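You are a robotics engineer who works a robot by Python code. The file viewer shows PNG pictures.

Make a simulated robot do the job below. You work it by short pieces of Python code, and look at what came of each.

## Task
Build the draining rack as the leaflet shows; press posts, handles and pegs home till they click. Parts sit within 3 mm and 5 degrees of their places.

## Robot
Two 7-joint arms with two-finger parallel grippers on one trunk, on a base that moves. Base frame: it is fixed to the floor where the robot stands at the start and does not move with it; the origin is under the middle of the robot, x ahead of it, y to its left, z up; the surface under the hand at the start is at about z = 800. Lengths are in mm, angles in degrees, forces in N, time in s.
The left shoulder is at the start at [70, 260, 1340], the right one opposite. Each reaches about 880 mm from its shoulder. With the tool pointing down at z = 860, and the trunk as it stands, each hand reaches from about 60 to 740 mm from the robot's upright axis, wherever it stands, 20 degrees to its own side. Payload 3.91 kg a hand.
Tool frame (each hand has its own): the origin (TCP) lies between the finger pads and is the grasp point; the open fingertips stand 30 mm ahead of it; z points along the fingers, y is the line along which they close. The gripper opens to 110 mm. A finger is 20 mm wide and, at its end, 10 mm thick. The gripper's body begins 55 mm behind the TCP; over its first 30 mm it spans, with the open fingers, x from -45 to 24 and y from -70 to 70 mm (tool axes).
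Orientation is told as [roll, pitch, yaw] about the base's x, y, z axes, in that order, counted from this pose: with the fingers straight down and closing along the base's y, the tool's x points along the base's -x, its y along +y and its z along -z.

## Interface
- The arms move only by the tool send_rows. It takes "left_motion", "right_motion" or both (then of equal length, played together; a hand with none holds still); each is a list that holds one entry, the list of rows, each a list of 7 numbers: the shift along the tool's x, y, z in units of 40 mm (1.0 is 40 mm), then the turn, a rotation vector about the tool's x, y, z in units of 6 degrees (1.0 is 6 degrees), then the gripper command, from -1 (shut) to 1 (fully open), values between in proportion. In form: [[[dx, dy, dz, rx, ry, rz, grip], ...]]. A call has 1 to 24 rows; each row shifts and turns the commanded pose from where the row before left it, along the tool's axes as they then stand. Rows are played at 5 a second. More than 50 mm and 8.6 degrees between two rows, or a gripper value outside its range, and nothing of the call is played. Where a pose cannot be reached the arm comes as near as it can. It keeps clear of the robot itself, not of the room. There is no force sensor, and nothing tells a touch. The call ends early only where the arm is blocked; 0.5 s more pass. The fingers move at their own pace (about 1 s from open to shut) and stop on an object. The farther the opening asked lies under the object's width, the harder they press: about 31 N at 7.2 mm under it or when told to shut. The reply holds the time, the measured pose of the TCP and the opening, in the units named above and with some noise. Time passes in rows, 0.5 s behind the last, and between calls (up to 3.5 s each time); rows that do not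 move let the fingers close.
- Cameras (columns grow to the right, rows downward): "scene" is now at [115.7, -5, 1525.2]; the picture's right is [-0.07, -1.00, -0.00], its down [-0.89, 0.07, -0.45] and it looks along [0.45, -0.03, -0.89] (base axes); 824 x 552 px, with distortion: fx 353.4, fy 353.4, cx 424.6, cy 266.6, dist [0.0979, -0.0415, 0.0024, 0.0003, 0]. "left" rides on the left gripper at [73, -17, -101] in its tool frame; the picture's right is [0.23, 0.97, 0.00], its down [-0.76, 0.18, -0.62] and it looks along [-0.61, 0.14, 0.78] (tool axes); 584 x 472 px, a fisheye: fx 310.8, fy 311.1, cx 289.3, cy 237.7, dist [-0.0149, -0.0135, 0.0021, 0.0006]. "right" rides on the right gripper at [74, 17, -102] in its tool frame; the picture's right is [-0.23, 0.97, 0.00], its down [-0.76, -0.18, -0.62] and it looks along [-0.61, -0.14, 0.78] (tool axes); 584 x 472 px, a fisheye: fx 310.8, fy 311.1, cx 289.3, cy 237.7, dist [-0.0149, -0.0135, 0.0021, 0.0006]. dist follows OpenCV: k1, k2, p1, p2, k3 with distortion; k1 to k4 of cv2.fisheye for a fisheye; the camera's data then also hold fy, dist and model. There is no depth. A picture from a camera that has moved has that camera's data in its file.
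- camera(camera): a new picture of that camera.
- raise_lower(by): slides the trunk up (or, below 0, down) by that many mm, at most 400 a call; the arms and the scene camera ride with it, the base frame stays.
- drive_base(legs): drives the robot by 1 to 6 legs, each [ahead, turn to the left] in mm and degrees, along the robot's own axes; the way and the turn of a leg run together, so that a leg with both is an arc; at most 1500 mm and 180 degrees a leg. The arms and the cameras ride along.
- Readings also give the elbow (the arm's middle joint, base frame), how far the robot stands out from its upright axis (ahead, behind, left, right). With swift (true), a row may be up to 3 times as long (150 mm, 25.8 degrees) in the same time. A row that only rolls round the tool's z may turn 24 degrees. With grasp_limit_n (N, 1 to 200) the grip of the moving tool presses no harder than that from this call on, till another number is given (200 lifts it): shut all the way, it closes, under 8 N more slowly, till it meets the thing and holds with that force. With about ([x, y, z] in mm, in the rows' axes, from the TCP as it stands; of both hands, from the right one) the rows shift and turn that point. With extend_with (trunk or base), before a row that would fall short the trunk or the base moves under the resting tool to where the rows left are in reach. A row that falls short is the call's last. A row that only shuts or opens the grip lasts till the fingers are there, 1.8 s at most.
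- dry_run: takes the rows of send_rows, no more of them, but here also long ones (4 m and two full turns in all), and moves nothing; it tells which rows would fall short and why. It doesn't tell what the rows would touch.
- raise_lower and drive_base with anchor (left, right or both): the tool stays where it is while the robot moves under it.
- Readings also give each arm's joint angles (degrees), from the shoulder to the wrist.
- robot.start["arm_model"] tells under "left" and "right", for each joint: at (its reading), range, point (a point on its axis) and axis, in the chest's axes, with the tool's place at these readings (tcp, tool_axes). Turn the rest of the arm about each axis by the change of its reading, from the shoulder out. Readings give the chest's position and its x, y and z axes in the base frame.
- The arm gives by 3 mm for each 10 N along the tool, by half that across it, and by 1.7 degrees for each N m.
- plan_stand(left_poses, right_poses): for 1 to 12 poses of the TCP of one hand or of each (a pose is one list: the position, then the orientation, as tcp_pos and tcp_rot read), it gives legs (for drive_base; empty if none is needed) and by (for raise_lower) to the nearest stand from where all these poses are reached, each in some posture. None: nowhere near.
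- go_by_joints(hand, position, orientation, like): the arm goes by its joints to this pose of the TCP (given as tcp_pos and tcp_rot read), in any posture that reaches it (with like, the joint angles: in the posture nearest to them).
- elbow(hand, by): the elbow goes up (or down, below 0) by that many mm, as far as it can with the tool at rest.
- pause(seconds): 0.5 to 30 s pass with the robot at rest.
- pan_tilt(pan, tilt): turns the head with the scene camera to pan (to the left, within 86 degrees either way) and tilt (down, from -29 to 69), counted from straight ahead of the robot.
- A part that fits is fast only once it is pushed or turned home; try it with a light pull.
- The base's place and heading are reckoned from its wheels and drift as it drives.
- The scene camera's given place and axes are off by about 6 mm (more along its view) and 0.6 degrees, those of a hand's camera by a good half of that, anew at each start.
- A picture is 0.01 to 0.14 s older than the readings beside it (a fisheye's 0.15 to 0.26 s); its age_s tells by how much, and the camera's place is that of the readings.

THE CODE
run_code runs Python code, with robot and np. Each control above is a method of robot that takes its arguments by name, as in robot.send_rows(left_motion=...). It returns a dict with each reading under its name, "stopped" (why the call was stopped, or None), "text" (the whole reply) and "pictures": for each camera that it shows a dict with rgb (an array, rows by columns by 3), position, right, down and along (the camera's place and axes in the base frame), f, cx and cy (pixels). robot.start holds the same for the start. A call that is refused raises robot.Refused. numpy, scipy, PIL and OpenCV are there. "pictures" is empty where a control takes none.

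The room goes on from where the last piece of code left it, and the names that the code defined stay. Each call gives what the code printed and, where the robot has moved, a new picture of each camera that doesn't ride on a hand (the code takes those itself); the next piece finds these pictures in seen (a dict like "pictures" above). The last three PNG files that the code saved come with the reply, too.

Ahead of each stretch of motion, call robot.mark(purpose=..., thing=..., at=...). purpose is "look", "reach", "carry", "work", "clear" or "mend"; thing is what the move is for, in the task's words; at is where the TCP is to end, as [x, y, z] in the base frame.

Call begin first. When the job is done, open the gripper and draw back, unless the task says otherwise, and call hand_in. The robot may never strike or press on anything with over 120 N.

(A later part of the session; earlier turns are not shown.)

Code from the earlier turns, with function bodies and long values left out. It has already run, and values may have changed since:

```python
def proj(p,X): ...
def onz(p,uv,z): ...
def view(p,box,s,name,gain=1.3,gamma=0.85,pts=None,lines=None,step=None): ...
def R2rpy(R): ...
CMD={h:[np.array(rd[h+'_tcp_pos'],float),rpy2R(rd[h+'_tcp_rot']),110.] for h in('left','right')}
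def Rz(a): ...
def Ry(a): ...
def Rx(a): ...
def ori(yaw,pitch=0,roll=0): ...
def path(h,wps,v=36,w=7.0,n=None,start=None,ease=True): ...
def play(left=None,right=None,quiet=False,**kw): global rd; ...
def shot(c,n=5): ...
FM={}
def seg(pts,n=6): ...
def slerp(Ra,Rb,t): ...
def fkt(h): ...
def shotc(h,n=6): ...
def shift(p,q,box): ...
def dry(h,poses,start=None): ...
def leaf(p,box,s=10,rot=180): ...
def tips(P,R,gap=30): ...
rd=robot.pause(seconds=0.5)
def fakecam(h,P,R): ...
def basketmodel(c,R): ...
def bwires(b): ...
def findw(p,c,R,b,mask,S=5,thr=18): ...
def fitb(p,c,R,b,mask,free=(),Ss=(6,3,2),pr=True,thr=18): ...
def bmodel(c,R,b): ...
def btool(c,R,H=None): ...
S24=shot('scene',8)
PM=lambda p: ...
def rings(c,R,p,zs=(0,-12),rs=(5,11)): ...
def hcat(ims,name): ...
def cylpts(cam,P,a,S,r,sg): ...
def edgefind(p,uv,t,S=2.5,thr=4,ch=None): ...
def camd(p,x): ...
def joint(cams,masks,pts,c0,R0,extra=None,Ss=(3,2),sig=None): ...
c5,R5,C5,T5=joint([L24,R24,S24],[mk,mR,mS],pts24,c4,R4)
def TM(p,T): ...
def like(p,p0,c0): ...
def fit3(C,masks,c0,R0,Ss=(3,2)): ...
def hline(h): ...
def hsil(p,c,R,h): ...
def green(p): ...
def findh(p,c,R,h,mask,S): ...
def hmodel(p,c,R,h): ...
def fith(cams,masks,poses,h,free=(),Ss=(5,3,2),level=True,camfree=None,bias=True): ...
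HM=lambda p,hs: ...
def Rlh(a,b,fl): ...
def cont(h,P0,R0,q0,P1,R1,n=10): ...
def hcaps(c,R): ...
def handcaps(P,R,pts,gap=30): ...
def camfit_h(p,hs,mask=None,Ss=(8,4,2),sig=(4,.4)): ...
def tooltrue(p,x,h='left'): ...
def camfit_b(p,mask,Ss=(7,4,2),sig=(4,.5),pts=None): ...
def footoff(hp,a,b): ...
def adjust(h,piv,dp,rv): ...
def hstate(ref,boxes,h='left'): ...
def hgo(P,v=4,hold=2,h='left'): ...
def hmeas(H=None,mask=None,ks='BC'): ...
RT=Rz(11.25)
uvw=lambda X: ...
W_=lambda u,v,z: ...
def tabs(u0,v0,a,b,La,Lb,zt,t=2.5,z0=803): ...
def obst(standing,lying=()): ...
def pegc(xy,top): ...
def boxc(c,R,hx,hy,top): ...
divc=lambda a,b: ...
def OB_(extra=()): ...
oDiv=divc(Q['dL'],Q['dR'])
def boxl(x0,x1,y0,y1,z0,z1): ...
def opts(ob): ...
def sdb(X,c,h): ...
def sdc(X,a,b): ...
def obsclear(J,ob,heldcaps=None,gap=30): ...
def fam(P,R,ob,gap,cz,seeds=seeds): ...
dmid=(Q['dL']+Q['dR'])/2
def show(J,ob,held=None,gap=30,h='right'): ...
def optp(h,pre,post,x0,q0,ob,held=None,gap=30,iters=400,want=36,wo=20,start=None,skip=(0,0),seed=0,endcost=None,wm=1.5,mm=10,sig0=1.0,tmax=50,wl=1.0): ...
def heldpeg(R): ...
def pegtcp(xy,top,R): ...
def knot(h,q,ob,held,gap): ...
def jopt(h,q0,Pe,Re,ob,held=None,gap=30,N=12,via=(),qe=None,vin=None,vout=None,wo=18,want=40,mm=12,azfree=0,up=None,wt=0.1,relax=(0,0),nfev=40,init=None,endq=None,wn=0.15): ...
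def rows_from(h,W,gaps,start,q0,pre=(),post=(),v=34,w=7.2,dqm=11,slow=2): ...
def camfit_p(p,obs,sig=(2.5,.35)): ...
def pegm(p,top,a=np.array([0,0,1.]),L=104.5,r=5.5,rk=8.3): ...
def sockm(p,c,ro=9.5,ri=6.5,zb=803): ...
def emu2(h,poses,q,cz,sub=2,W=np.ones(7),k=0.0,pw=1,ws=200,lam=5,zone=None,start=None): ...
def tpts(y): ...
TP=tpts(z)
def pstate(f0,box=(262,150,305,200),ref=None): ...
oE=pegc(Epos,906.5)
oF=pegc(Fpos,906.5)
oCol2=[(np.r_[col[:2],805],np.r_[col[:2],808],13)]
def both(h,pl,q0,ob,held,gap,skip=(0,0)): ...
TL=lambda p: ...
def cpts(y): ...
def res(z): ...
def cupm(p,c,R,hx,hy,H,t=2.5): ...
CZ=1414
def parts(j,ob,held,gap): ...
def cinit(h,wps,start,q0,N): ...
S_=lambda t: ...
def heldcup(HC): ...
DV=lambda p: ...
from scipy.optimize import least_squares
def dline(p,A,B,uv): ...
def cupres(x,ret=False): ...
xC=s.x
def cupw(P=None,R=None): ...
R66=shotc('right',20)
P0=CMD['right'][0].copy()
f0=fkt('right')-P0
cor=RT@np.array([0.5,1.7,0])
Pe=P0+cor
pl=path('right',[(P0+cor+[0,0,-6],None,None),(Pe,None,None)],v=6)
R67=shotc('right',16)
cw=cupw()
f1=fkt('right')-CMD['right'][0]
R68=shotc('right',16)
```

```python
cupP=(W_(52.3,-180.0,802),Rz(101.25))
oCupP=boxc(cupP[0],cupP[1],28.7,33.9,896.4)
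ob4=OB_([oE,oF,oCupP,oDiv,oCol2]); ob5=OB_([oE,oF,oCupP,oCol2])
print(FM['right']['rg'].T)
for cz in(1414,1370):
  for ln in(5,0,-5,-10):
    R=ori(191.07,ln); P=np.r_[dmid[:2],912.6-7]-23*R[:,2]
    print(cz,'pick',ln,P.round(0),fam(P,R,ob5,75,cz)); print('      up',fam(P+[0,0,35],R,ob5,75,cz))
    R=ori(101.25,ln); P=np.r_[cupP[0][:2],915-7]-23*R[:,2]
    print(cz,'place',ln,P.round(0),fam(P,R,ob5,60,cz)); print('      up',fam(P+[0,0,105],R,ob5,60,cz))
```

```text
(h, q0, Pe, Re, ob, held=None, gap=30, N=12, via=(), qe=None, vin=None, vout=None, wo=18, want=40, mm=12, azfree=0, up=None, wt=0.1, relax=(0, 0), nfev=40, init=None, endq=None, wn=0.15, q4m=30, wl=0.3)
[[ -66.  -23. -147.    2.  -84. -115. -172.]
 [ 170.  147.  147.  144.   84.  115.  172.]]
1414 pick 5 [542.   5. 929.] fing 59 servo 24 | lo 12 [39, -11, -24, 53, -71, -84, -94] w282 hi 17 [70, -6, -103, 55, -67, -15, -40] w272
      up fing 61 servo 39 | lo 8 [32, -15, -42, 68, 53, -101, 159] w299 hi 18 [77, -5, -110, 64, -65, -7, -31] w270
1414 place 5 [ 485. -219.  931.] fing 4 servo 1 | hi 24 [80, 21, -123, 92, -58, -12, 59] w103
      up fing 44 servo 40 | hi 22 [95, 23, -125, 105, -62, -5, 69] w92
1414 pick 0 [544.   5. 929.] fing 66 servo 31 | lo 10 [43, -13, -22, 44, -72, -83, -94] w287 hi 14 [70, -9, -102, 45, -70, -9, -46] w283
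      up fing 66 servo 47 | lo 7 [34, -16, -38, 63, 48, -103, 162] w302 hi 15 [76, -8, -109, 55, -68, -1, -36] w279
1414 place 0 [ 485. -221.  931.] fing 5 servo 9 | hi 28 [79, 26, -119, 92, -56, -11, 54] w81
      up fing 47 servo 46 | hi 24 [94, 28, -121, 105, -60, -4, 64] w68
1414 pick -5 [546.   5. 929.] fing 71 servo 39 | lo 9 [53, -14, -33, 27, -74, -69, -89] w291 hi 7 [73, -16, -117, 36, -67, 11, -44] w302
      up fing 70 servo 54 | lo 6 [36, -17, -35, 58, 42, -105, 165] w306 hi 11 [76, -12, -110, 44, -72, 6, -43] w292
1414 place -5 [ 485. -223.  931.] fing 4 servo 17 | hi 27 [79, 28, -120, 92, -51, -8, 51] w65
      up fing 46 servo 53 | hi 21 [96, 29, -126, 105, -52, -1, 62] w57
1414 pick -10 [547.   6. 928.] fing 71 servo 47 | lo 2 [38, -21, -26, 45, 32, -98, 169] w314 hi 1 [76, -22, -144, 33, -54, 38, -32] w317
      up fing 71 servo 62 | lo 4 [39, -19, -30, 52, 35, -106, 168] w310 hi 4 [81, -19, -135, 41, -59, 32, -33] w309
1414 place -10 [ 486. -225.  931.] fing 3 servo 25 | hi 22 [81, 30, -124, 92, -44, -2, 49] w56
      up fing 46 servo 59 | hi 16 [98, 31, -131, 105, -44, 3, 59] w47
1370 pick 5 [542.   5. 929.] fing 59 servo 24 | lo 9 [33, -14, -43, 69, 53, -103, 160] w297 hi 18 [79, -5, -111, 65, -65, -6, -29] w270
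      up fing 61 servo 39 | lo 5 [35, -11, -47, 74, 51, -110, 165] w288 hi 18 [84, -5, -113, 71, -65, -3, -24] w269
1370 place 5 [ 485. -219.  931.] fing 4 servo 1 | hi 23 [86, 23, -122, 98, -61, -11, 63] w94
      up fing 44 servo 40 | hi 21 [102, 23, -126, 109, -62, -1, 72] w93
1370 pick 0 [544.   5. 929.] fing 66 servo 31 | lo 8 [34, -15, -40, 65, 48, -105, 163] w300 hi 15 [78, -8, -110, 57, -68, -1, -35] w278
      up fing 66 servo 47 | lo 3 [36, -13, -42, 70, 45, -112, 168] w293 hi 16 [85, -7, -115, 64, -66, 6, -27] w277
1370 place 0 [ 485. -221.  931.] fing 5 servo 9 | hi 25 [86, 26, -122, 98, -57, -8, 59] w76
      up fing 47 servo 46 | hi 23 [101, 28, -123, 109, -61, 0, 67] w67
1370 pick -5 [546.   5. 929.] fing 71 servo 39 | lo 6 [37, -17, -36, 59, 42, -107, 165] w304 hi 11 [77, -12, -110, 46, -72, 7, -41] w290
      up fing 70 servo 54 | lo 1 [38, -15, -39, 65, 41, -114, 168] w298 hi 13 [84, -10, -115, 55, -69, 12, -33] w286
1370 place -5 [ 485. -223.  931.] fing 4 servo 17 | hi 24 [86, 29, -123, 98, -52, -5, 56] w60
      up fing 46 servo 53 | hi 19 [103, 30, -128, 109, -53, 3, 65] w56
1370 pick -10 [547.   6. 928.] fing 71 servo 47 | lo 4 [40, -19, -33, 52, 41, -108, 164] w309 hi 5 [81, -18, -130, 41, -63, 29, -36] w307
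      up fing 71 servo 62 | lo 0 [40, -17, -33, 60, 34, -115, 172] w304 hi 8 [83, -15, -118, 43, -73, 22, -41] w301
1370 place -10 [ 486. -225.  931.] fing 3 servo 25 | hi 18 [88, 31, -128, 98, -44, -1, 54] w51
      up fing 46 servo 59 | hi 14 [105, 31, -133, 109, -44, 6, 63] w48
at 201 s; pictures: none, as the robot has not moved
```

```python
LN=-3
Rkd=ori(191.07,LN); Pkd=np.r_[dmid[:2],912.6-7]-23*Rkd[:,2]+1.0*Rkd[:,0]; hovd=Pkd+[0,0,30]
print(Pkd,hovd)
Pn,Rn=CMD['right'][0].copy(),CMD['right'][1]
rel=[Pn+[0,0,2],Rn,80]
upc=[rel[0]+RT@np.array([0,-12,0])+[0,0,42],ori(101.25,-24),80]
q0=np.array(rd['right_joint angles'])
J=emu2('right',path('right',[tuple(upc)],start=rel,v=12,ease=False),q0,CZ); show(J,ob4,None,80)
q1=J[-1][3]
wps=[(np.array([530,-225,965.]),ori(112,-15),80),(np.array([580,-170,975.]),ori(135,-8),80),(np.array([590,-90,975.]),ori(165,-4),80),(np.array([565,-20,972.]),ori(185,-3),78),(hovd,Rkd,76)]
Qi=cinit('right',wps,upc,q1,12); print(Qi.round(0))
J=emu2('right',path('right',wps,start=upc,n=12,ease=False),q1,CZ,sub=3); show(J,ob4,None,80)
```

```text
[545.72   5.42 928.52] [545.72   5.42 958.52]
[ 487. -225.  903.] [ 46.  35. -63.  75. -71.  -8.  14.] 0.0 m 13 [ 314. -453. 1197.] w 48 fing 3 172
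[ 488. -227.  914.] [ 47.  36. -63.  77. -72.  -9.  16.] 0.0 m 12 [ 315. -458. 1202.] w 44 fing 3 172
[ 488. -230.  924.] [ 47.  36. -62.  79. -73.  -9.  17.] 0.0 m 11 [ 316. -462. 1207.] w 39 fing 3 171
[ 489. -233.  934.] [ 48.  37. -62.  80. -75.  -9.  19.] 0.0 m 9 [ 317. -466. 1212.] w 35 fing 8 171
[[ 54.  33. -65.  77. -80. -11.  16.]
 [ 59.  29. -69.  71. -83. -13.  12.]
 [ 63.  24. -72.  64. -83. -12.   3.]
 [ 66.  19. -76.  57. -83. -12.  -4.]
 [ 68.  14. -79.  53. -83. -12. -11.]
 [ 69.  11. -81.  50. -82. -12. -18.]
 [ 70.   7. -84.  47. -81. -11. -25.]
 [ 71.   3. -87.  44. -80. -10. -31.]
 [ 72.  -1. -89.  41. -79.  -9. -38.]
 [ 72.  -4. -91.  40. -79.  -9. -42.]
 [ 72.  -7. -93.  41. -78.  -9. -46.]
 [ 71. -10. -95.  42. -77. -10. -49.]]
[ 514. -230.  956.] [ 54.  33. -65.  77. -80. -11.  16.] 0.0 m 4 [ 347. -444. 1232.] w 50 fing 29 170
[ 535. -223.  966.] [ 59.  29. -69.  71. -83. -13.  12.] 0.0 m 1 [ 372. -418. 1248.] w 70 fing 39 169
[ 555. -208.  971.] [ 63.  24. -72.  64. -83. -12.   3.] 0.0 m 1 [ 393. -388. 1261.] w 96 servo 39 168
[ 572. -187.  974.] [ 66.  19. -76.  57. -83. -12.  -4.] 0.0 m 1 [ 410. -352. 1273.] w 128 servo 38 168
[ 581. -166.  975.] [ 68.  14. -79.  53. -83. -12. -11.] 0.0 m 1 [ 420. -323. 1280.] w 154 servo 39 168
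[ 585. -146.  975.] [ 69.  11. -81.  50. -82. -12. -18.] 0.0 m 2 [ 425. -299. 1285.] w 176 servo 42 169
[ 588. -126.  975.] [ 70.   7. -84.  47. -81. -11. -25.] 0.0 m 3 [ 428. -275. 1290.] w 199 body 44 169
[ 590. -104.  975.] [ 71.   3. -87.  44. -80. -10. -31.] 0.0 m 4 [ 430. -251. 1294.] w 223 body 48 170
[589. -80. 975.] [ 72.  -1. -89.  41. -79.  -9. -38.] 0.0 m 5 [ 430. -225. 1298.] w 248 fing 50 171
[581. -53. 974.] [ 72.  -4. -91.  40. -79.  -9. -42.] 0.0 m 5 [ 427. -203. 1299.] w 267 fing 40 171
[567. -24. 972.] [ 72.  -7. -93.  41. -78.  -9. -46.] 0.0 m 6 [ 423. -184. 1299.] w 276 fing 32 172
[546.   5. 959.] [ 71. -10. -95.  42. -77. -10. -49.] 0.0 m 7 [ 415. -163. 1290.] w 287 fing 19 171
at 201 s; pictures: none, as the robot has not moved
```

```python
upc=[rel[0]+RT@np.array([0,-3,0])+[0,0,38],ori(101.25,-22),80]
J=emu2('right',path('right',[tuple(upc)],start=rel,v=12,ease=False),q0,CZ); show(J,ob4,None,80)
q1=J[-1][3]
Qi=cinit('right',wps,upc,q1,12)
QD,WD,daz=jopt('right',q1,hovd,Rkd,ob4,None,80,init=Qi,wo=20,want=45,mm=12,nfev=60,relax=(1,0))
print(QD.round(0))
plD=rows_from('right',WD[1:] if np.linalg.norm(WD[0][0]-upc[0])<1 else WD,[80,80,80,76],rel,q0,pre=[upc])
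print(len(plD)); both('right',plD,q0,ob4,None,80,skip=(3,0)); show(emu2('right',plD,q0,CZ,k=1.5,pw=3),ob4,None,80)
print([np.round(R2rpy(a[1]),0).tolist() for a in plD])
```

```text
[ 487. -222.  902.] [ 46.  35. -63.  75. -71.  -9.  15.] 0.0 m 13 [ 315. -452. 1196.] w 50 fing 3 171
[ 487. -223.  912.] [ 47.  35. -63.  77. -72. -10.  17.] 0.0 m 12 [ 316. -454. 1200.] w 47 fing 3 171
[ 487. -224.  921.] [ 47.  35. -63.  79. -73. -11.  19.] 0.0 m 11 [ 318. -457. 1205.] w 44 fing 3 170
[ 487. -225.  930.] [ 48.  36. -63.  81. -75. -12.  21.] 0.0 m 9 [ 320. -459. 1209.] w 42 fing 5 170
cost 39.0 daz 0.0 L 319.0 wall 61 obs 15 marg 8 qend [ 71. -10. -97.  43. -76.  -8. -48.]
[[ 52.  31. -64.  76. -73. -13.  15.]
 [ 56.  27. -66.  70. -72. -13.   9.]
 [ 60.  22. -70.  63. -72. -13.   2.]
 [ 63.  17. -73.  57. -72. -13.  -6.]
 [ 66.  13. -77.  53. -72. -13. -12.]
 [ 68.   9. -80.  50. -72. -12. -19.]
 [ 69.   6. -84.  47. -72. -11. -25.]
 [ 70.   2. -86.  44. -72. -10. -32.]
 [ 71.  -1. -89.  42. -72.  -9. -37.]
 [ 71.  -4. -92.  41. -72.  -8. -42.]
 [ 71.  -7. -94.  42. -73.  -8. -46.]
 [ 71. -10. -97.  43. -76.  -8. -48.]]
18
   {} wall [48, 41, 53, 69, 88, 112, 135, 155, 173, 190, 208, 227, 245, 263, 271, 279, 284, 287] marg 7 obs 17.0 e 0.0 [ 71. -10. -96.  42. -77.  -9. -49.]
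   {'k': 1.5, 'pw': 3} wall [48, 41, 52, 67, 86, 111, 133, 153, 171, 189, 207, 226, 245, 263, 271, 279, 285, 287] marg 9 obs 17.0 e 0.0 [  72.  -10. -100.   44.  -75.   -5.  -47.]
   {'k': 3, 'pw': 3} wall [47, 40, 50, 66, 85, 109, 132, 152, 170, 188, 206, 225, 244, 262, 271, 279, 285, 287] marg 10 obs 17.0 e 0.0 [  73.  -10. -102.   45.  -74.   -3.  -45.]
[ 486. -223.  905.] [ 46.  35. -64.  76. -71.  -9.  15.] 0.0 m 13 [ 315. -454. 1198.] w 48 fing 3 171
[ 487. -225.  931.] [ 48.  36. -64.  82. -74. -12.  21.] 0.0 m 10 [ 321. -460. 1211.] w 41 fing 5 170
[ 512. -209.  939.] [ 51.  33. -65.  79. -73. -12.  18.] 0.0 m 11 [ 335. -445. 1216.] w 52 fing 15 170
[ 539. -192.  946.] [ 54.  30. -66.  74. -72. -12.  14.] 0.0 m 12 [ 353. -426. 1224.] w 67 fing 17 169
[ 564. -174.  955.] [ 58.  26. -69.  69. -71. -12.   9.] 0.0 m 13 [ 373. -402. 1235.] w 86 fing 21 169
[ 584. -155.  959.] [ 61.  22. -72.  63. -71. -12.   3.] 0.0 m 13 [ 392. -373. 1247.] w 111 body 28 169
[ 596. -140.  962.] [ 64.  18. -75.  58. -71. -11.  -3.] 0.0 m 13 [ 405. -348. 1258.] w 133 body 34 169
[ 604. -126.  964.] [ 66.  15. -78.  55. -71. -11.  -9.] 0.0 m 13 [ 414. -325. 1268.] w 153 body 41 169
[ 608. -114.  965.] [ 68.  11. -81.  52. -71. -10. -14.] 0.0 m 13 [ 420. -305. 1275.] w 171 body 47 170
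[ 610. -101.  967.] [ 69.   9. -84.  50. -71. -10. -19.] 0.0 m 13 [ 425. -287. 1282.] w 189 body 52 170
[610. -87. 968.] [ 70.   6. -87.  47. -71.  -9. -24.] 0.0 m 13 [ 428. -268. 1287.] w 207 fing 58 171
[608. -71. 967.] [ 71.   3. -89.  45. -71.  -8. -29.] 0.0 m 13 [ 429. -248. 1291.] w 226 fing 63 172
[604. -55. 967.] [ 72.  -0. -91.  43. -71.  -7. -34.] 0.0 m 13 [ 429. -228. 1294.] w 245 fing 63 173
[596. -38. 965.] [ 72.  -3. -94.  42. -71.  -6. -38.] 0.0 m 13 [ 427. -211. 1296.] w 263 fing 54 173
[585. -21. 963.] [ 72.  -5. -96.  42. -71.  -5. -42.] 0.0 m 13 [ 425. -195. 1297.] w 271 fing 41 174
[568.  -6. 961.] [ 72.  -8. -98.  43. -72.  -5. -45.] 0.0 m 12 [ 422. -179. 1297.] w 279 fing 25 174
[554.   2. 959.] [ 72.  -9. -99.  43. -74.  -5. -46.] 0.0 m 10 [ 419. -168. 1297.] w 285 fing 19 174
[546.   5. 959.] [  72.  -10. -100.   44.  -75.   -5.  -47.] 0.0 m 9 [ 418. -163. 1297.] w 287 fing 19 174
[[-0.0, -25.0, 101.0], [-0.0, -22.0, 101.0], [-4.0, -22.0, 105.0], [-6.0, -21.0, 109.0], [-9.0, -19.0, 114.0], [-10.0, -16.0, 121.0], [-10.0, -12.0, 127.0], [-10.0, -10.0, 133.0], [-10.0, -7.0, 139.0], [-9.0, -5.0, 145.0], [-8.0, -3.0, 152.0], [-7.0, -2.0, 159.0], [-6.0, -1.0, 165.0], [-6.0, -1.0, 172.0], [-4.0, -1.0, 179.0], [-3.0, -1.0, -175.0], [-1.0, -2.0, -171.0], [-0.0, -3.0, -169.0]]
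at 201 s; pictures: none, as the robot has not moved
```

```python
A=plD
mid=[A[1][0]*0.75+A[2][0]*0.25+[0,0,13],slerp(A[1][1],A[2][1],0.4),80]
plD2=[A[0],[A[1][0]-[0,0,3],A[1][1],80],mid]+[[a[0]+[0,0,dz],a[1],a[2]] for a,dz in zip(A[2:],[14,11,6,3,1]+[0]*20)]
both('right',plD2,q0,ob4,None,80,skip=(3,0)); show(emu2('right',plD2,q0,CZ,k=1.5,pw=3)[:8],ob4,None,80)
print(dry('right',[rel]+plD2) if False else '')
```

```text
{} wall [48, 42, 40, 49, 66, 86, 112, 134, 155, 173, 190, 208, 227, 245, 263, 271, 279, 284, 287] marg 7 obs 19.0 e 0.0 [ 71. -10. -96.  42. -77.  -9. -49.]
   {'k': 1.5, 'pw': 3} wall [48, 41, 38, 47, 64, 84, 109, 132, 153, 171, 189, 207, 226, 245, 262, 271, 279, 285, 287] marg 9 obs 19.0 e 0.0 [  72.  -10. -100.   44.  -75.   -5.  -46.]
   {'k': 3, 'pw': 3} wall [47, 41, 37, 45, 62, 82, 107, 131, 151, 170, 188, 206, 225, 244, 262, 271, 279, 285, 287] marg 10 obs 19.0 e 0.0 [  73.  -10. -103.   45.  -74.   -3.  -45.]
[ 486. -223.  905.] [ 46.  35. -64.  76. -71.  -9.  15.] 0.0 m 13 [ 315. -454. 1198.] w 48 fing 3 171
[ 487. -225.  928.] [ 48.  36. -64.  81. -74. -12.  21.] 0.0 m 10 [ 320. -459. 1209.] w 41 fing 3 170
[ 493. -221.  946.] [ 50.  36. -64.  83. -75. -12.  22.] 0.0 m 9 [ 325. -461. 1218.] w 38 fing 17 170
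[ 512. -209.  953.] [ 52.  34. -65.  81. -74. -12.  20.] 0.0 m 10 [ 338. -449. 1223.] w 47 fing 26 170
[ 539. -192.  957.] [ 55.  31. -66.  76. -73. -12.  15.] 0.0 m 11 [ 355. -429. 1229.] w 64 servo 21 170
[ 564. -174.  961.] [ 58.  27. -69.  70. -72. -12.  10.] 0.0 m 12 [ 374. -404. 1239.] w 84 fing 21 169
[ 584. -155.  962.] [ 61.  22. -72.  64. -71. -11.   3.] 0.0 m 13 [ 392. -375. 1250.] w 109 body 28 169
[ 596. -140.  963.] [ 64.  18. -76.  59. -71. -11.  -3.] 0.0 m 13 [ 405. -348. 1260.] w 132 body 34 169
at 201 s; pictures: none, as the robot has not moved
```

```python
robot.mark(purpose='clear',thing='cup',at=[float(x) for x in plD2[2][0]])
play(right=[[rel[0],rel[1],80],[rel[0],rel[1],80]],quiet=True); print(rd['right_finger_gap'])
R69=shotc('right',10)
robot.mark(purpose='reach',thing='divider',at=[float(x) for x in Pkd])
play(right=plD2+[plD2[-1]])
R70=shotc('right',12); S72=like(shot('scene',8),S24,C5[2]); print(fkt('right')-CMD['right'][0])
view(R70,(0,0,584,472),2,'b.png',gain=1.4,lines=DV(R70))
view(S72,(380,180,600,340),5,'a.png',gain=1.6,lines=cupm(S72,*cupP,28.7,33.9,94.4))
print(shift(R68,R69,(205,200,380,275)),shift(R68,R69,(210,30,330,85)))
```

```text
80.4
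right [547.08   7.02 956.58] [   0.28   -2.95 -168.93] gap 76.7 err [ 1.33  1.57 -1.96] [-0.29 -0.09  0.01] q [72.1, -10.2, -99.4, 43.8, -75.2, -5.9, -46.5] elb [418.8, -162.9, 1293.7]
 t 206.8 chest [-0.6, 0.7, 1413.5] stopped None
[-0.74  1.1  -0.33]
[1.08 4.42] [-11.97   6.4 ]
at 207 s; pictures: scene, b.png, a.png
```

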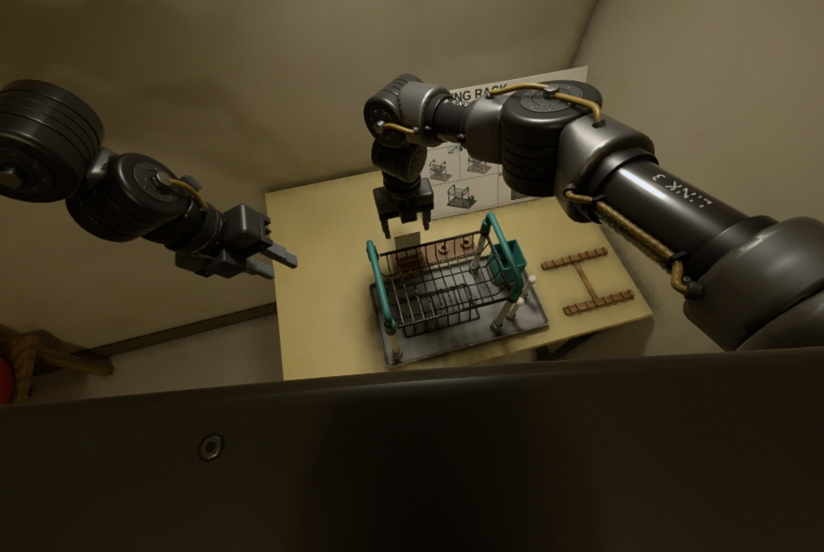

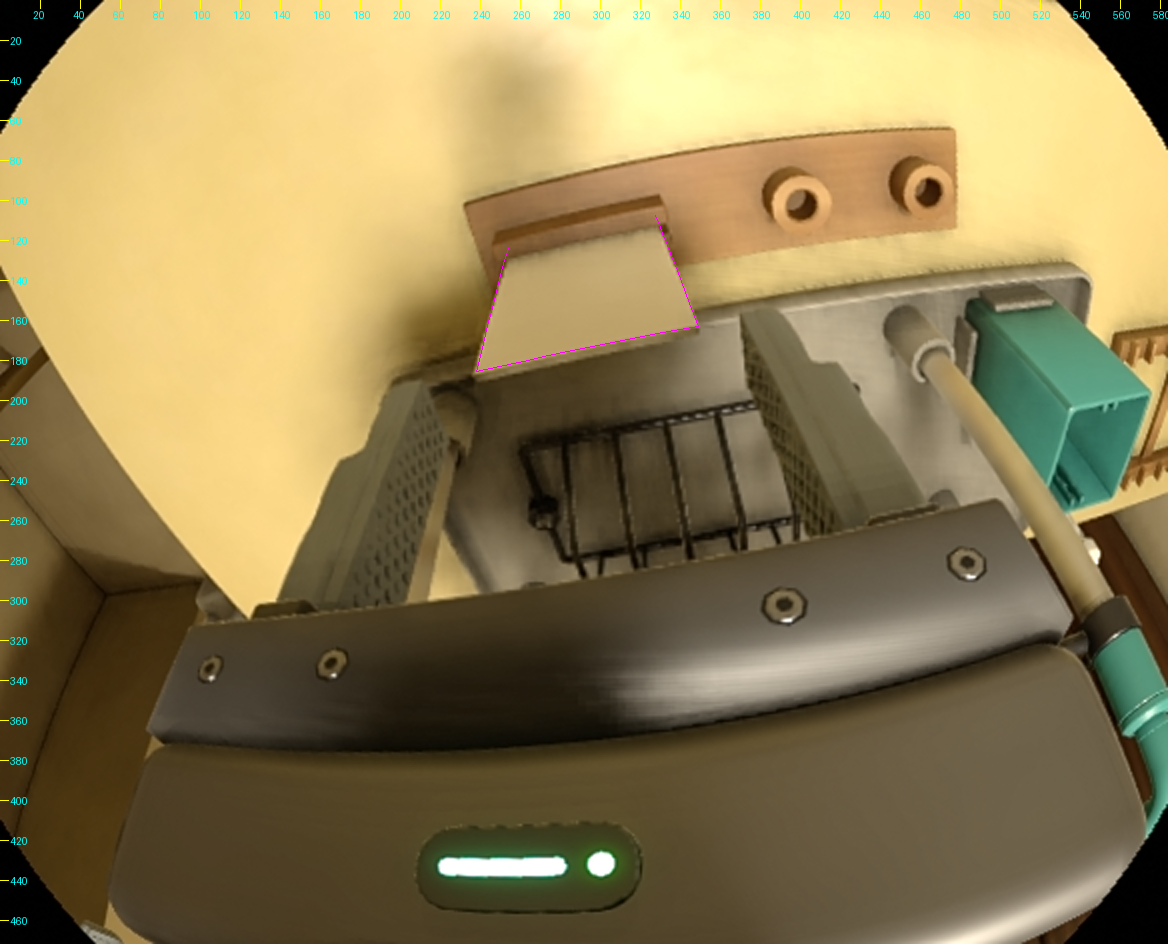

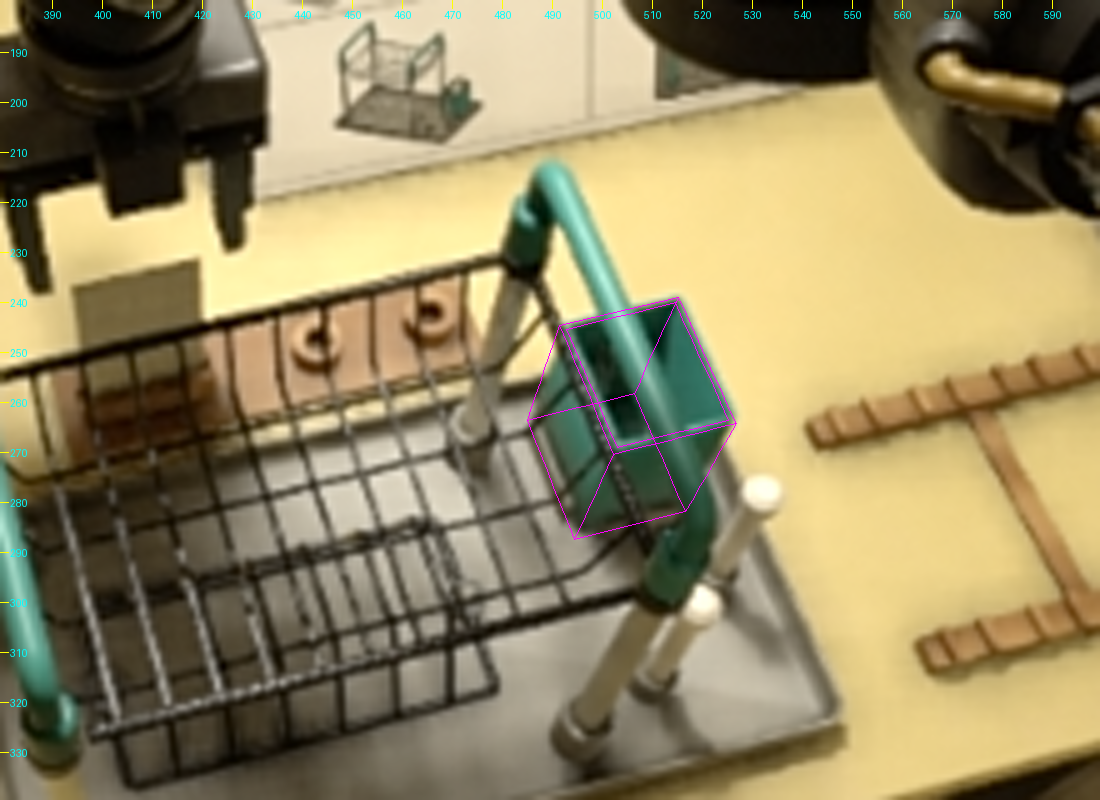

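```python
R70=shotc('right',20)
view(R70,(225,85,365,200),8,'b.png',gain=1.3,lines=DV(R70))
hcat([view(R68,(170,20,400,290),3,None,gain=2.2),view(R69,(170,20,400,290),3,None,gain=2.2)],'a.png')
view(R70,(470,130,584,270),8,'c.png',gain=1.3,lines=cupm(R70,*cupP,28.7,33.9,94.4)+TL(R70))
```

```text
at 207 s; pictures: b.png, a.png, c.png
```

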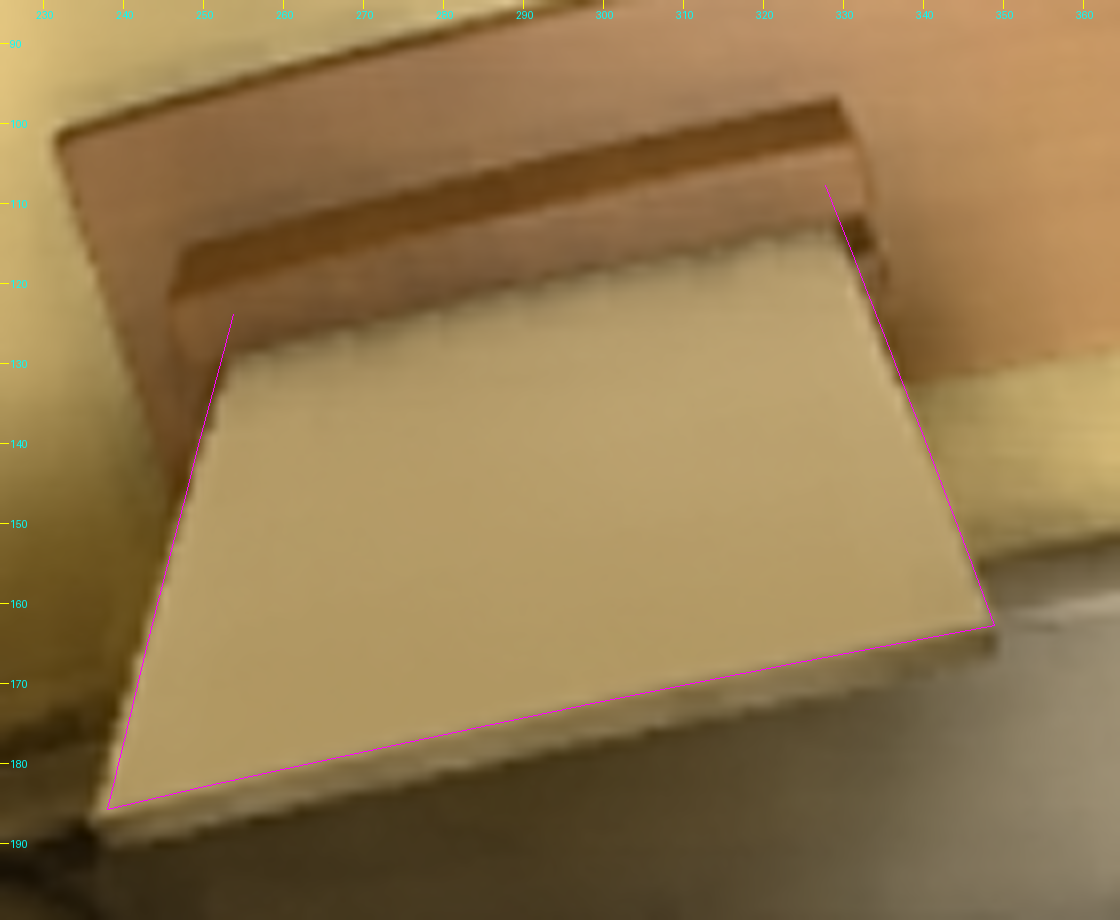

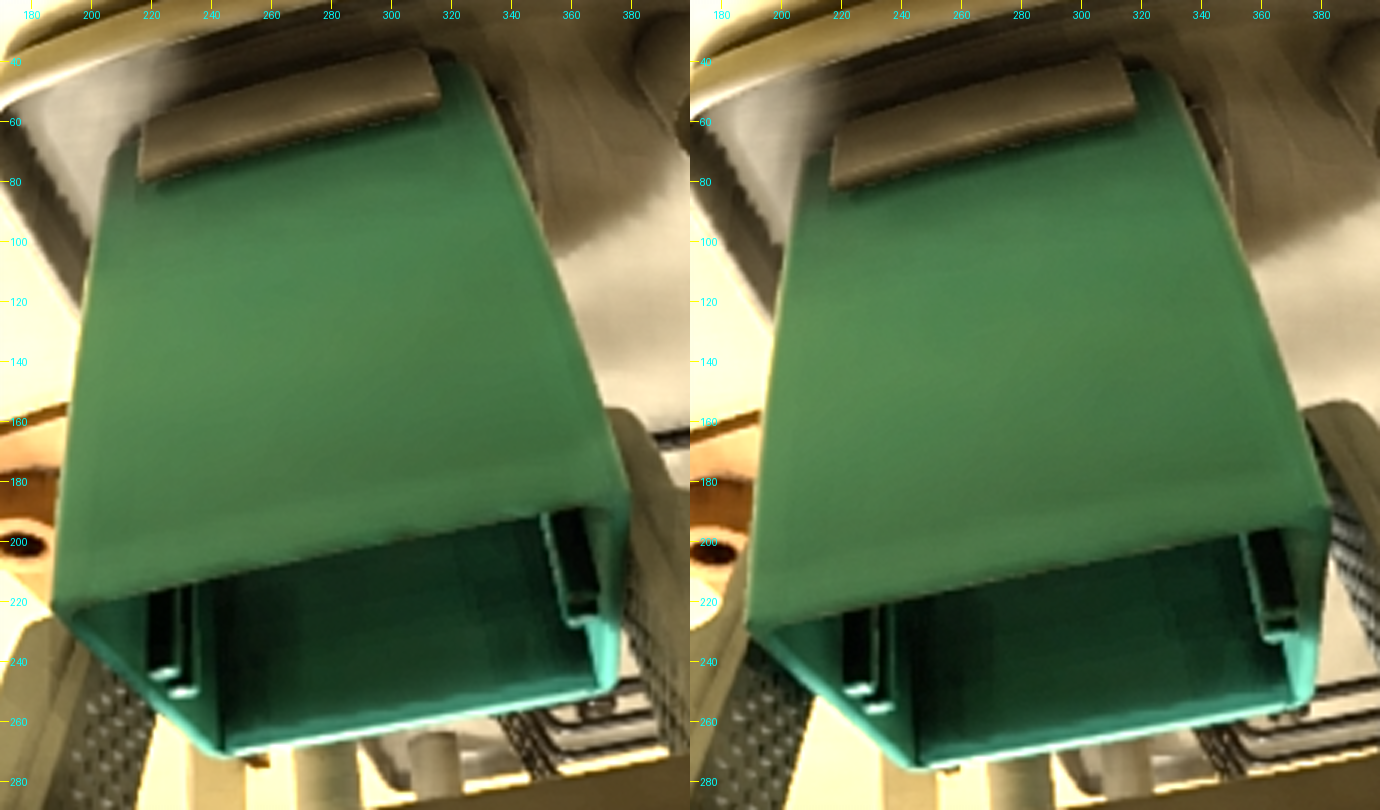

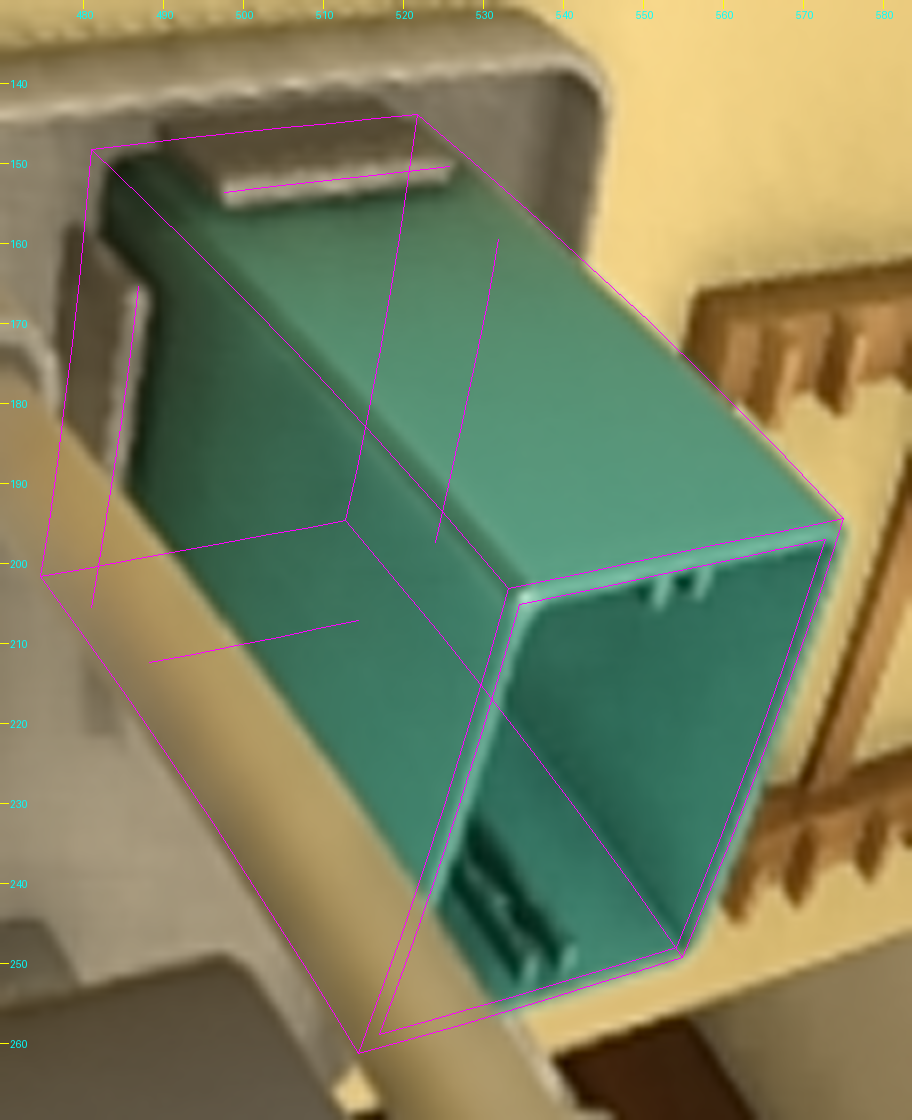

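```python
Pkd2=Pkd+np.array([-0.6,0.2,0.5])
robot.mark(purpose='reach',thing='divider',at=[float(x) for x in Pkd2])
pl=path('right',[(Pkd2,Rkd,72)],v=11)
both('right',pl,np.array(rd['right_joint angles']),ob5,None,72)
play(right=pl+[pl[-1]]); print(fkt('right')-CMD['right'][0])
R71=shotc('right',16)
view(R71,(170,90,420,300),4.5,'b.png',gain=1.3,lines=DV(R71))
S73=like(shot('scene',12),S24,C5[2]); view(S73,(370,190,450,280),10,'a.png',gain=1.5,lines=DV(S73))
```

```text
{} wall [287, 289, 292, 293, 294] marg 9 obs 36.0 e 0.0 [  69.  -13. -102.   36.  -72.   -4.  -51.]
   {'k': 1.5, 'pw': 3} wall [287, 289, 292, 293, 294] marg 9 obs 36.0 e 0.0 [  69.  -13. -102.   36.  -72.   -4.  -51.]
   {'k': 3, 'pw': 3} wall [287, 289, 292, 293, 294] marg 9 obs 36.0 e 0.0 [  69.  -13. -102.   36.  -72.   -4.  -51.]
right [545.45   6.14 928.66] [   0.07   -3.11 -168.93] gap 72.6 err [ 0.33  0.52 -0.36] [-0.09  0.1   0.01] q [69.3, -12.7, -102.3, 36.4, -71.8, -4.2, -50.6] elb [409.7, -146.3, 1279.4]
 t 208.1 chest [-0.6, 0.5, 1413.5] stopped None
[-0.75  0.06 -1.18]
at 208 s; pictures: scene, b.png, a.png
```

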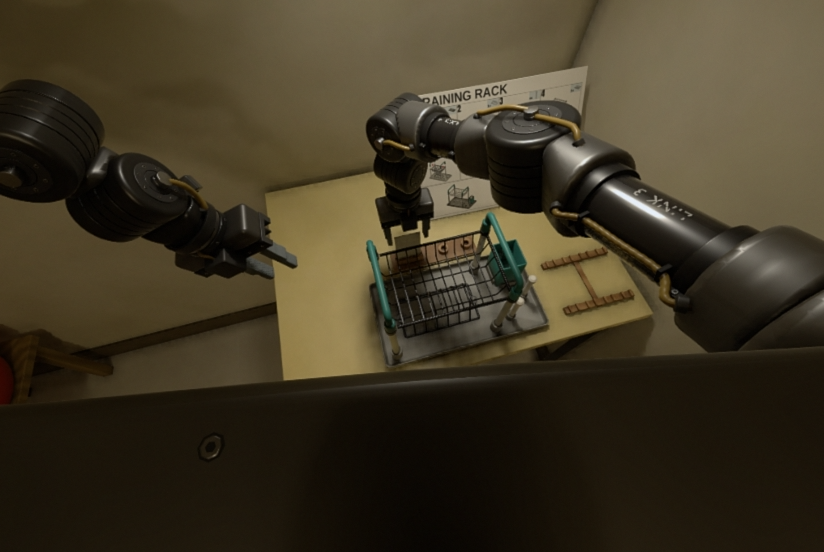

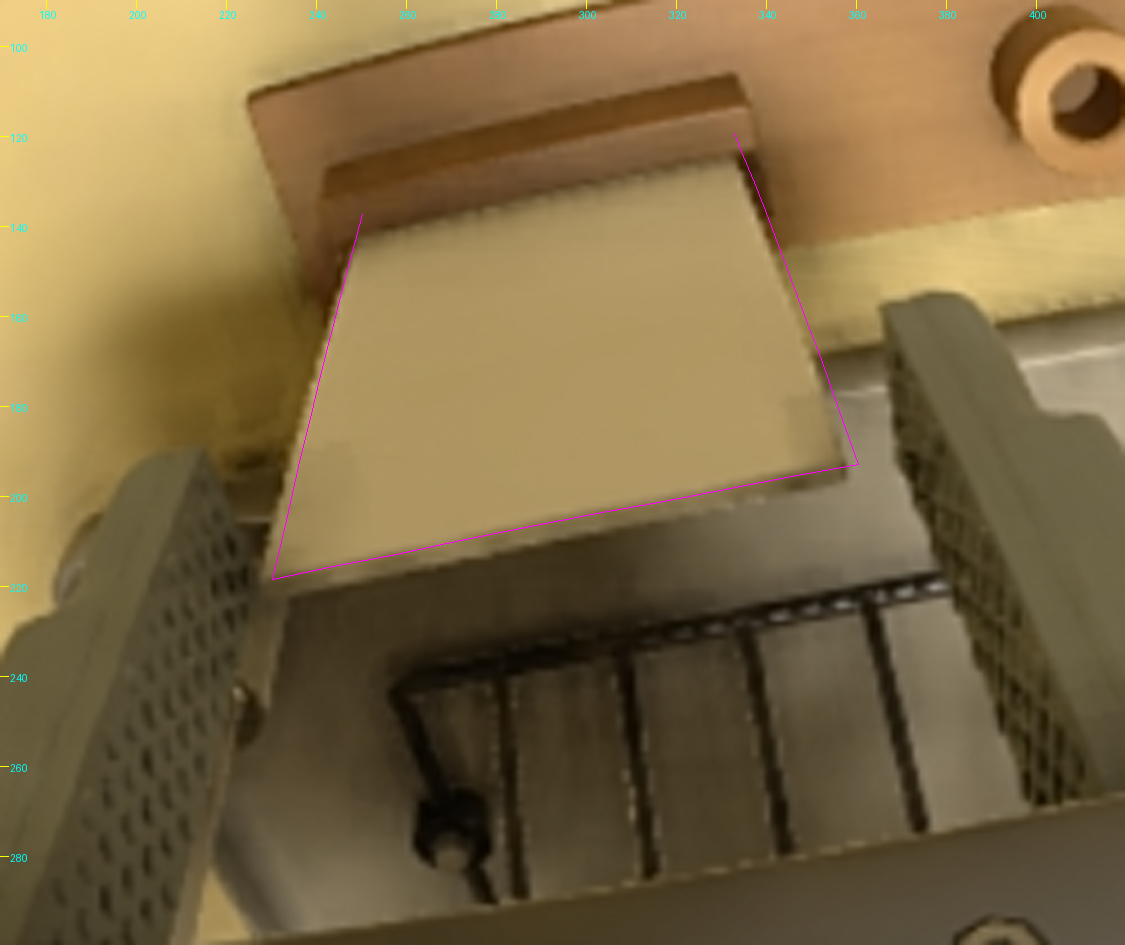

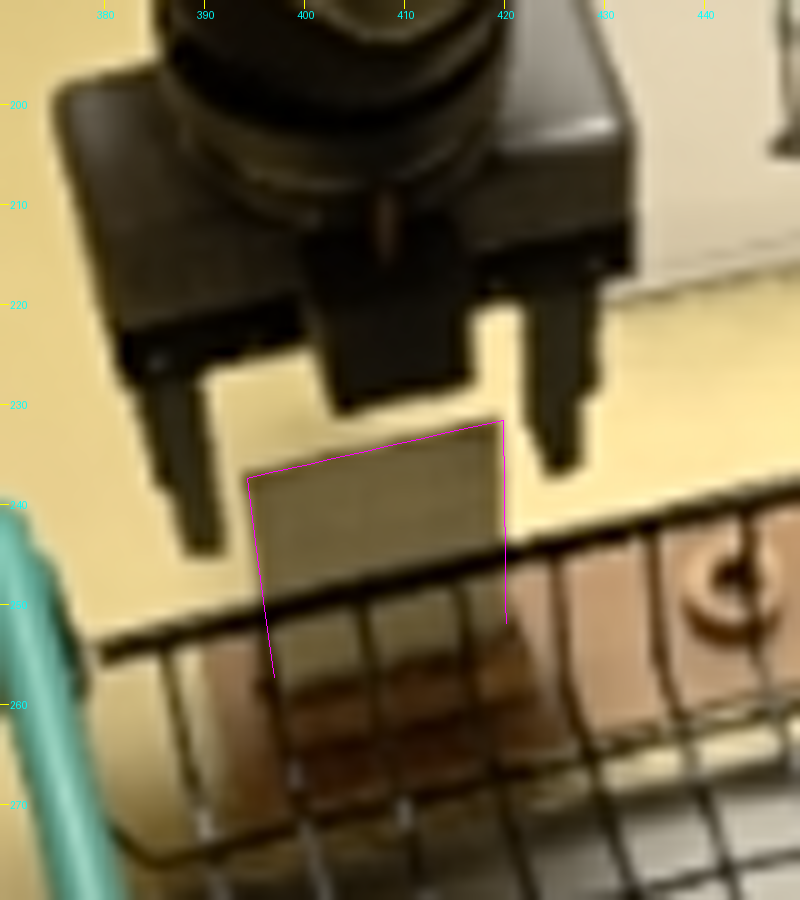

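```python
Pkd3=Pkd2-0.9*Rkd[:,1]
play(right=[[Pkd3,Rkd,0],[Pkd3,Rkd,0],[Pkd3,Rkd,0],[Pkd3,Rkd,0]]); print(fkt('right')-CMD['right'][0])
R72=shotc('right',20)
view(R72,(210,100,380,240),7,'b.png',gain=1.3,lines=DV(R72))
```

```text
right [545.7    8.83 927.09] [   0.26   -3.18 -168.89] gap 59.8 err [ 0.76  2.32 -1.92] [-0.29  0.12  0.06] q [69.3, -13.0, -102.4, 36.1, -71.8, -4.1, -50.7] elb [405.9, -145.3, 1280.6]
 t 209.5 chest [-0.7, 0.7, 1413.5] stopped None
[-0.98  0.89 -1.01]
at 210 s; pictures: scene, b.png
```

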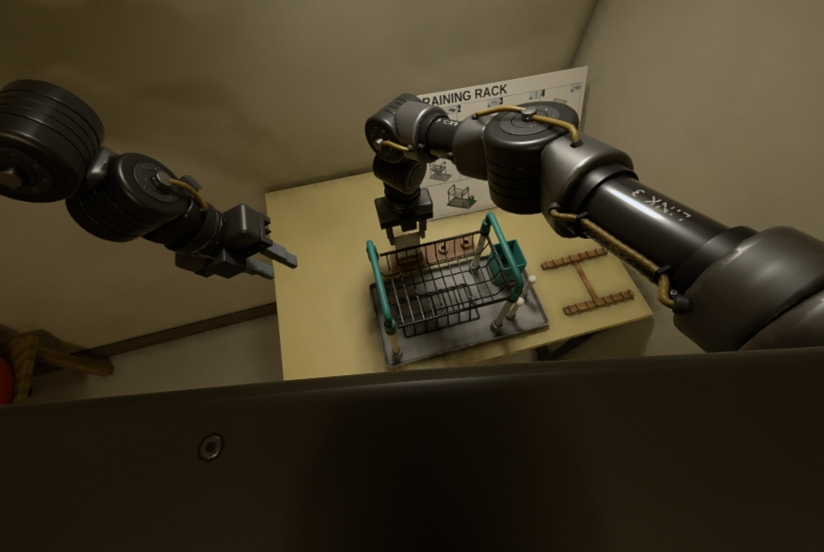

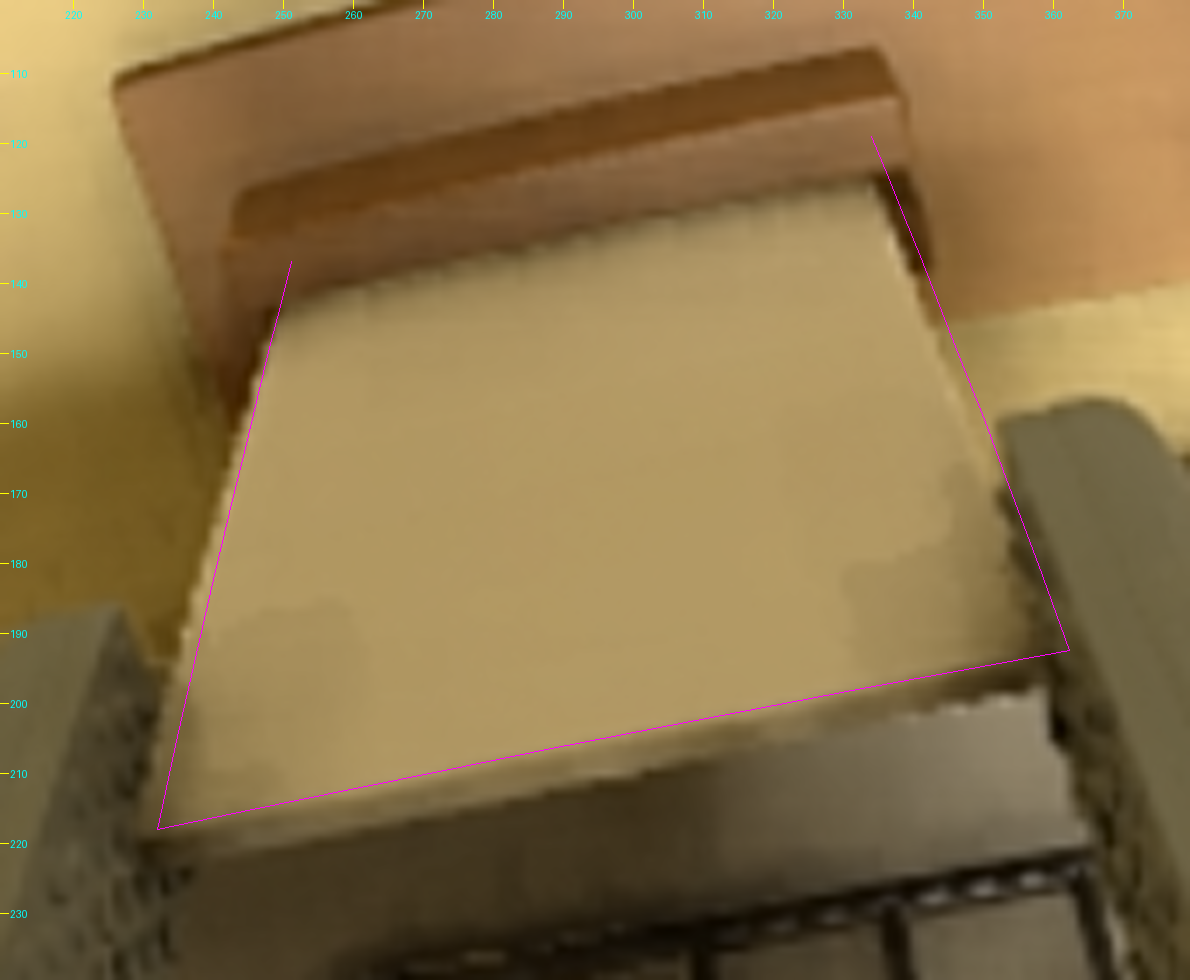

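```python
DT=2.5; DH=110.0
def divpose(x):
    "top centre, axes (x: thin, toward camera; y: width; z up)"
    R=Rz(x[3])@Ry(x[4])@Rx(x[5]); return np.array(x[:3]),R
def divres(x):
    c,R=divpose(x); C=lambda s,z,f=1:c+R@np.array([f*DT/2,s*30,-z]); r=[]
    # tool +y is image right; yaw 11 frame: +y is base left -> image left
    r+=list((proj(R72,C(1,0)[None])[0]-(229.3,219))/0.8)+list((proj(R72,C(-1,0)[None])[0]-(359.5,194.2))/1.0)
    r+=[dline(R72,C(1,0),C(1,100),uv)/0.4 for uv in((248.6,144.5),(242.3,166),(235.3,191.5))]
    r+=[dline(R72,C(-1,0),C(-1,100),uv)/0.4 for uv in((334.6,126),(341.3,141.5),(350,165))]
    r+=[dline(R72,C(1,0),C(-1,0),uv)/0.4 for uv in((260,212.6),(300,204.7),(340,197.2))]
    r+=[dline(R72,C(1,0,-1),C(-1,0,-1),uv)/0.4 for uv in((260,217.5),(300,209.7),(345,200.8))]
    r+=[x[4]/1.5,x[5]/1.0]
    return np.array(r)
s=least_squares(divres,np.r_[dmid[:2],912.6,11.07,0,0]); print(s.x.round(2),s.fun.round(1),np.sqrt(np.diag(np.linalg.inv(s.jac.T@s.jac))).round(2))
c,R=divpose(s.x); P,Rh=CMD['right'][:2]; HD=(Rh.T@(c-P),Rh.T@R); print(HD)
def divm(p,c,R,H=DH):
    L=[seg([(f*DT/2,-30,0),(f*DT/2,30,0),(f*DT/2,30,-H),(f*DT/2,-30,-H),(f*DT/2,-30,0)],10) for f in(1,-1)]
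    return [proj(p,l@R.T+c) for l in L]
view(R72,(210,100,380,240),7,'b.png',gain=1.3,lines=divm(R72,c,R))
```

```text
[542.83   6.11 914.04  11.06   0.99  -0.05] [-0.8  0.2  0.6 -0.7  0.6 -0.2 -0.8 -0.7  0.7  0.3 -0.2 -0.1  0.1  0.3  0.5 -0.6  0.7 -0. ] [0.46 0.2  0.64 0.32 0.49 0.22]
(array([-1.36, -0.02, 15.07]), array([[ 1.  ,  0.  , -0.04],
       [ 0.  , -1.  , -0.  ],
       [-0.04,  0.  , -1.  ]]))
at 210 s; pictures: b.png
```

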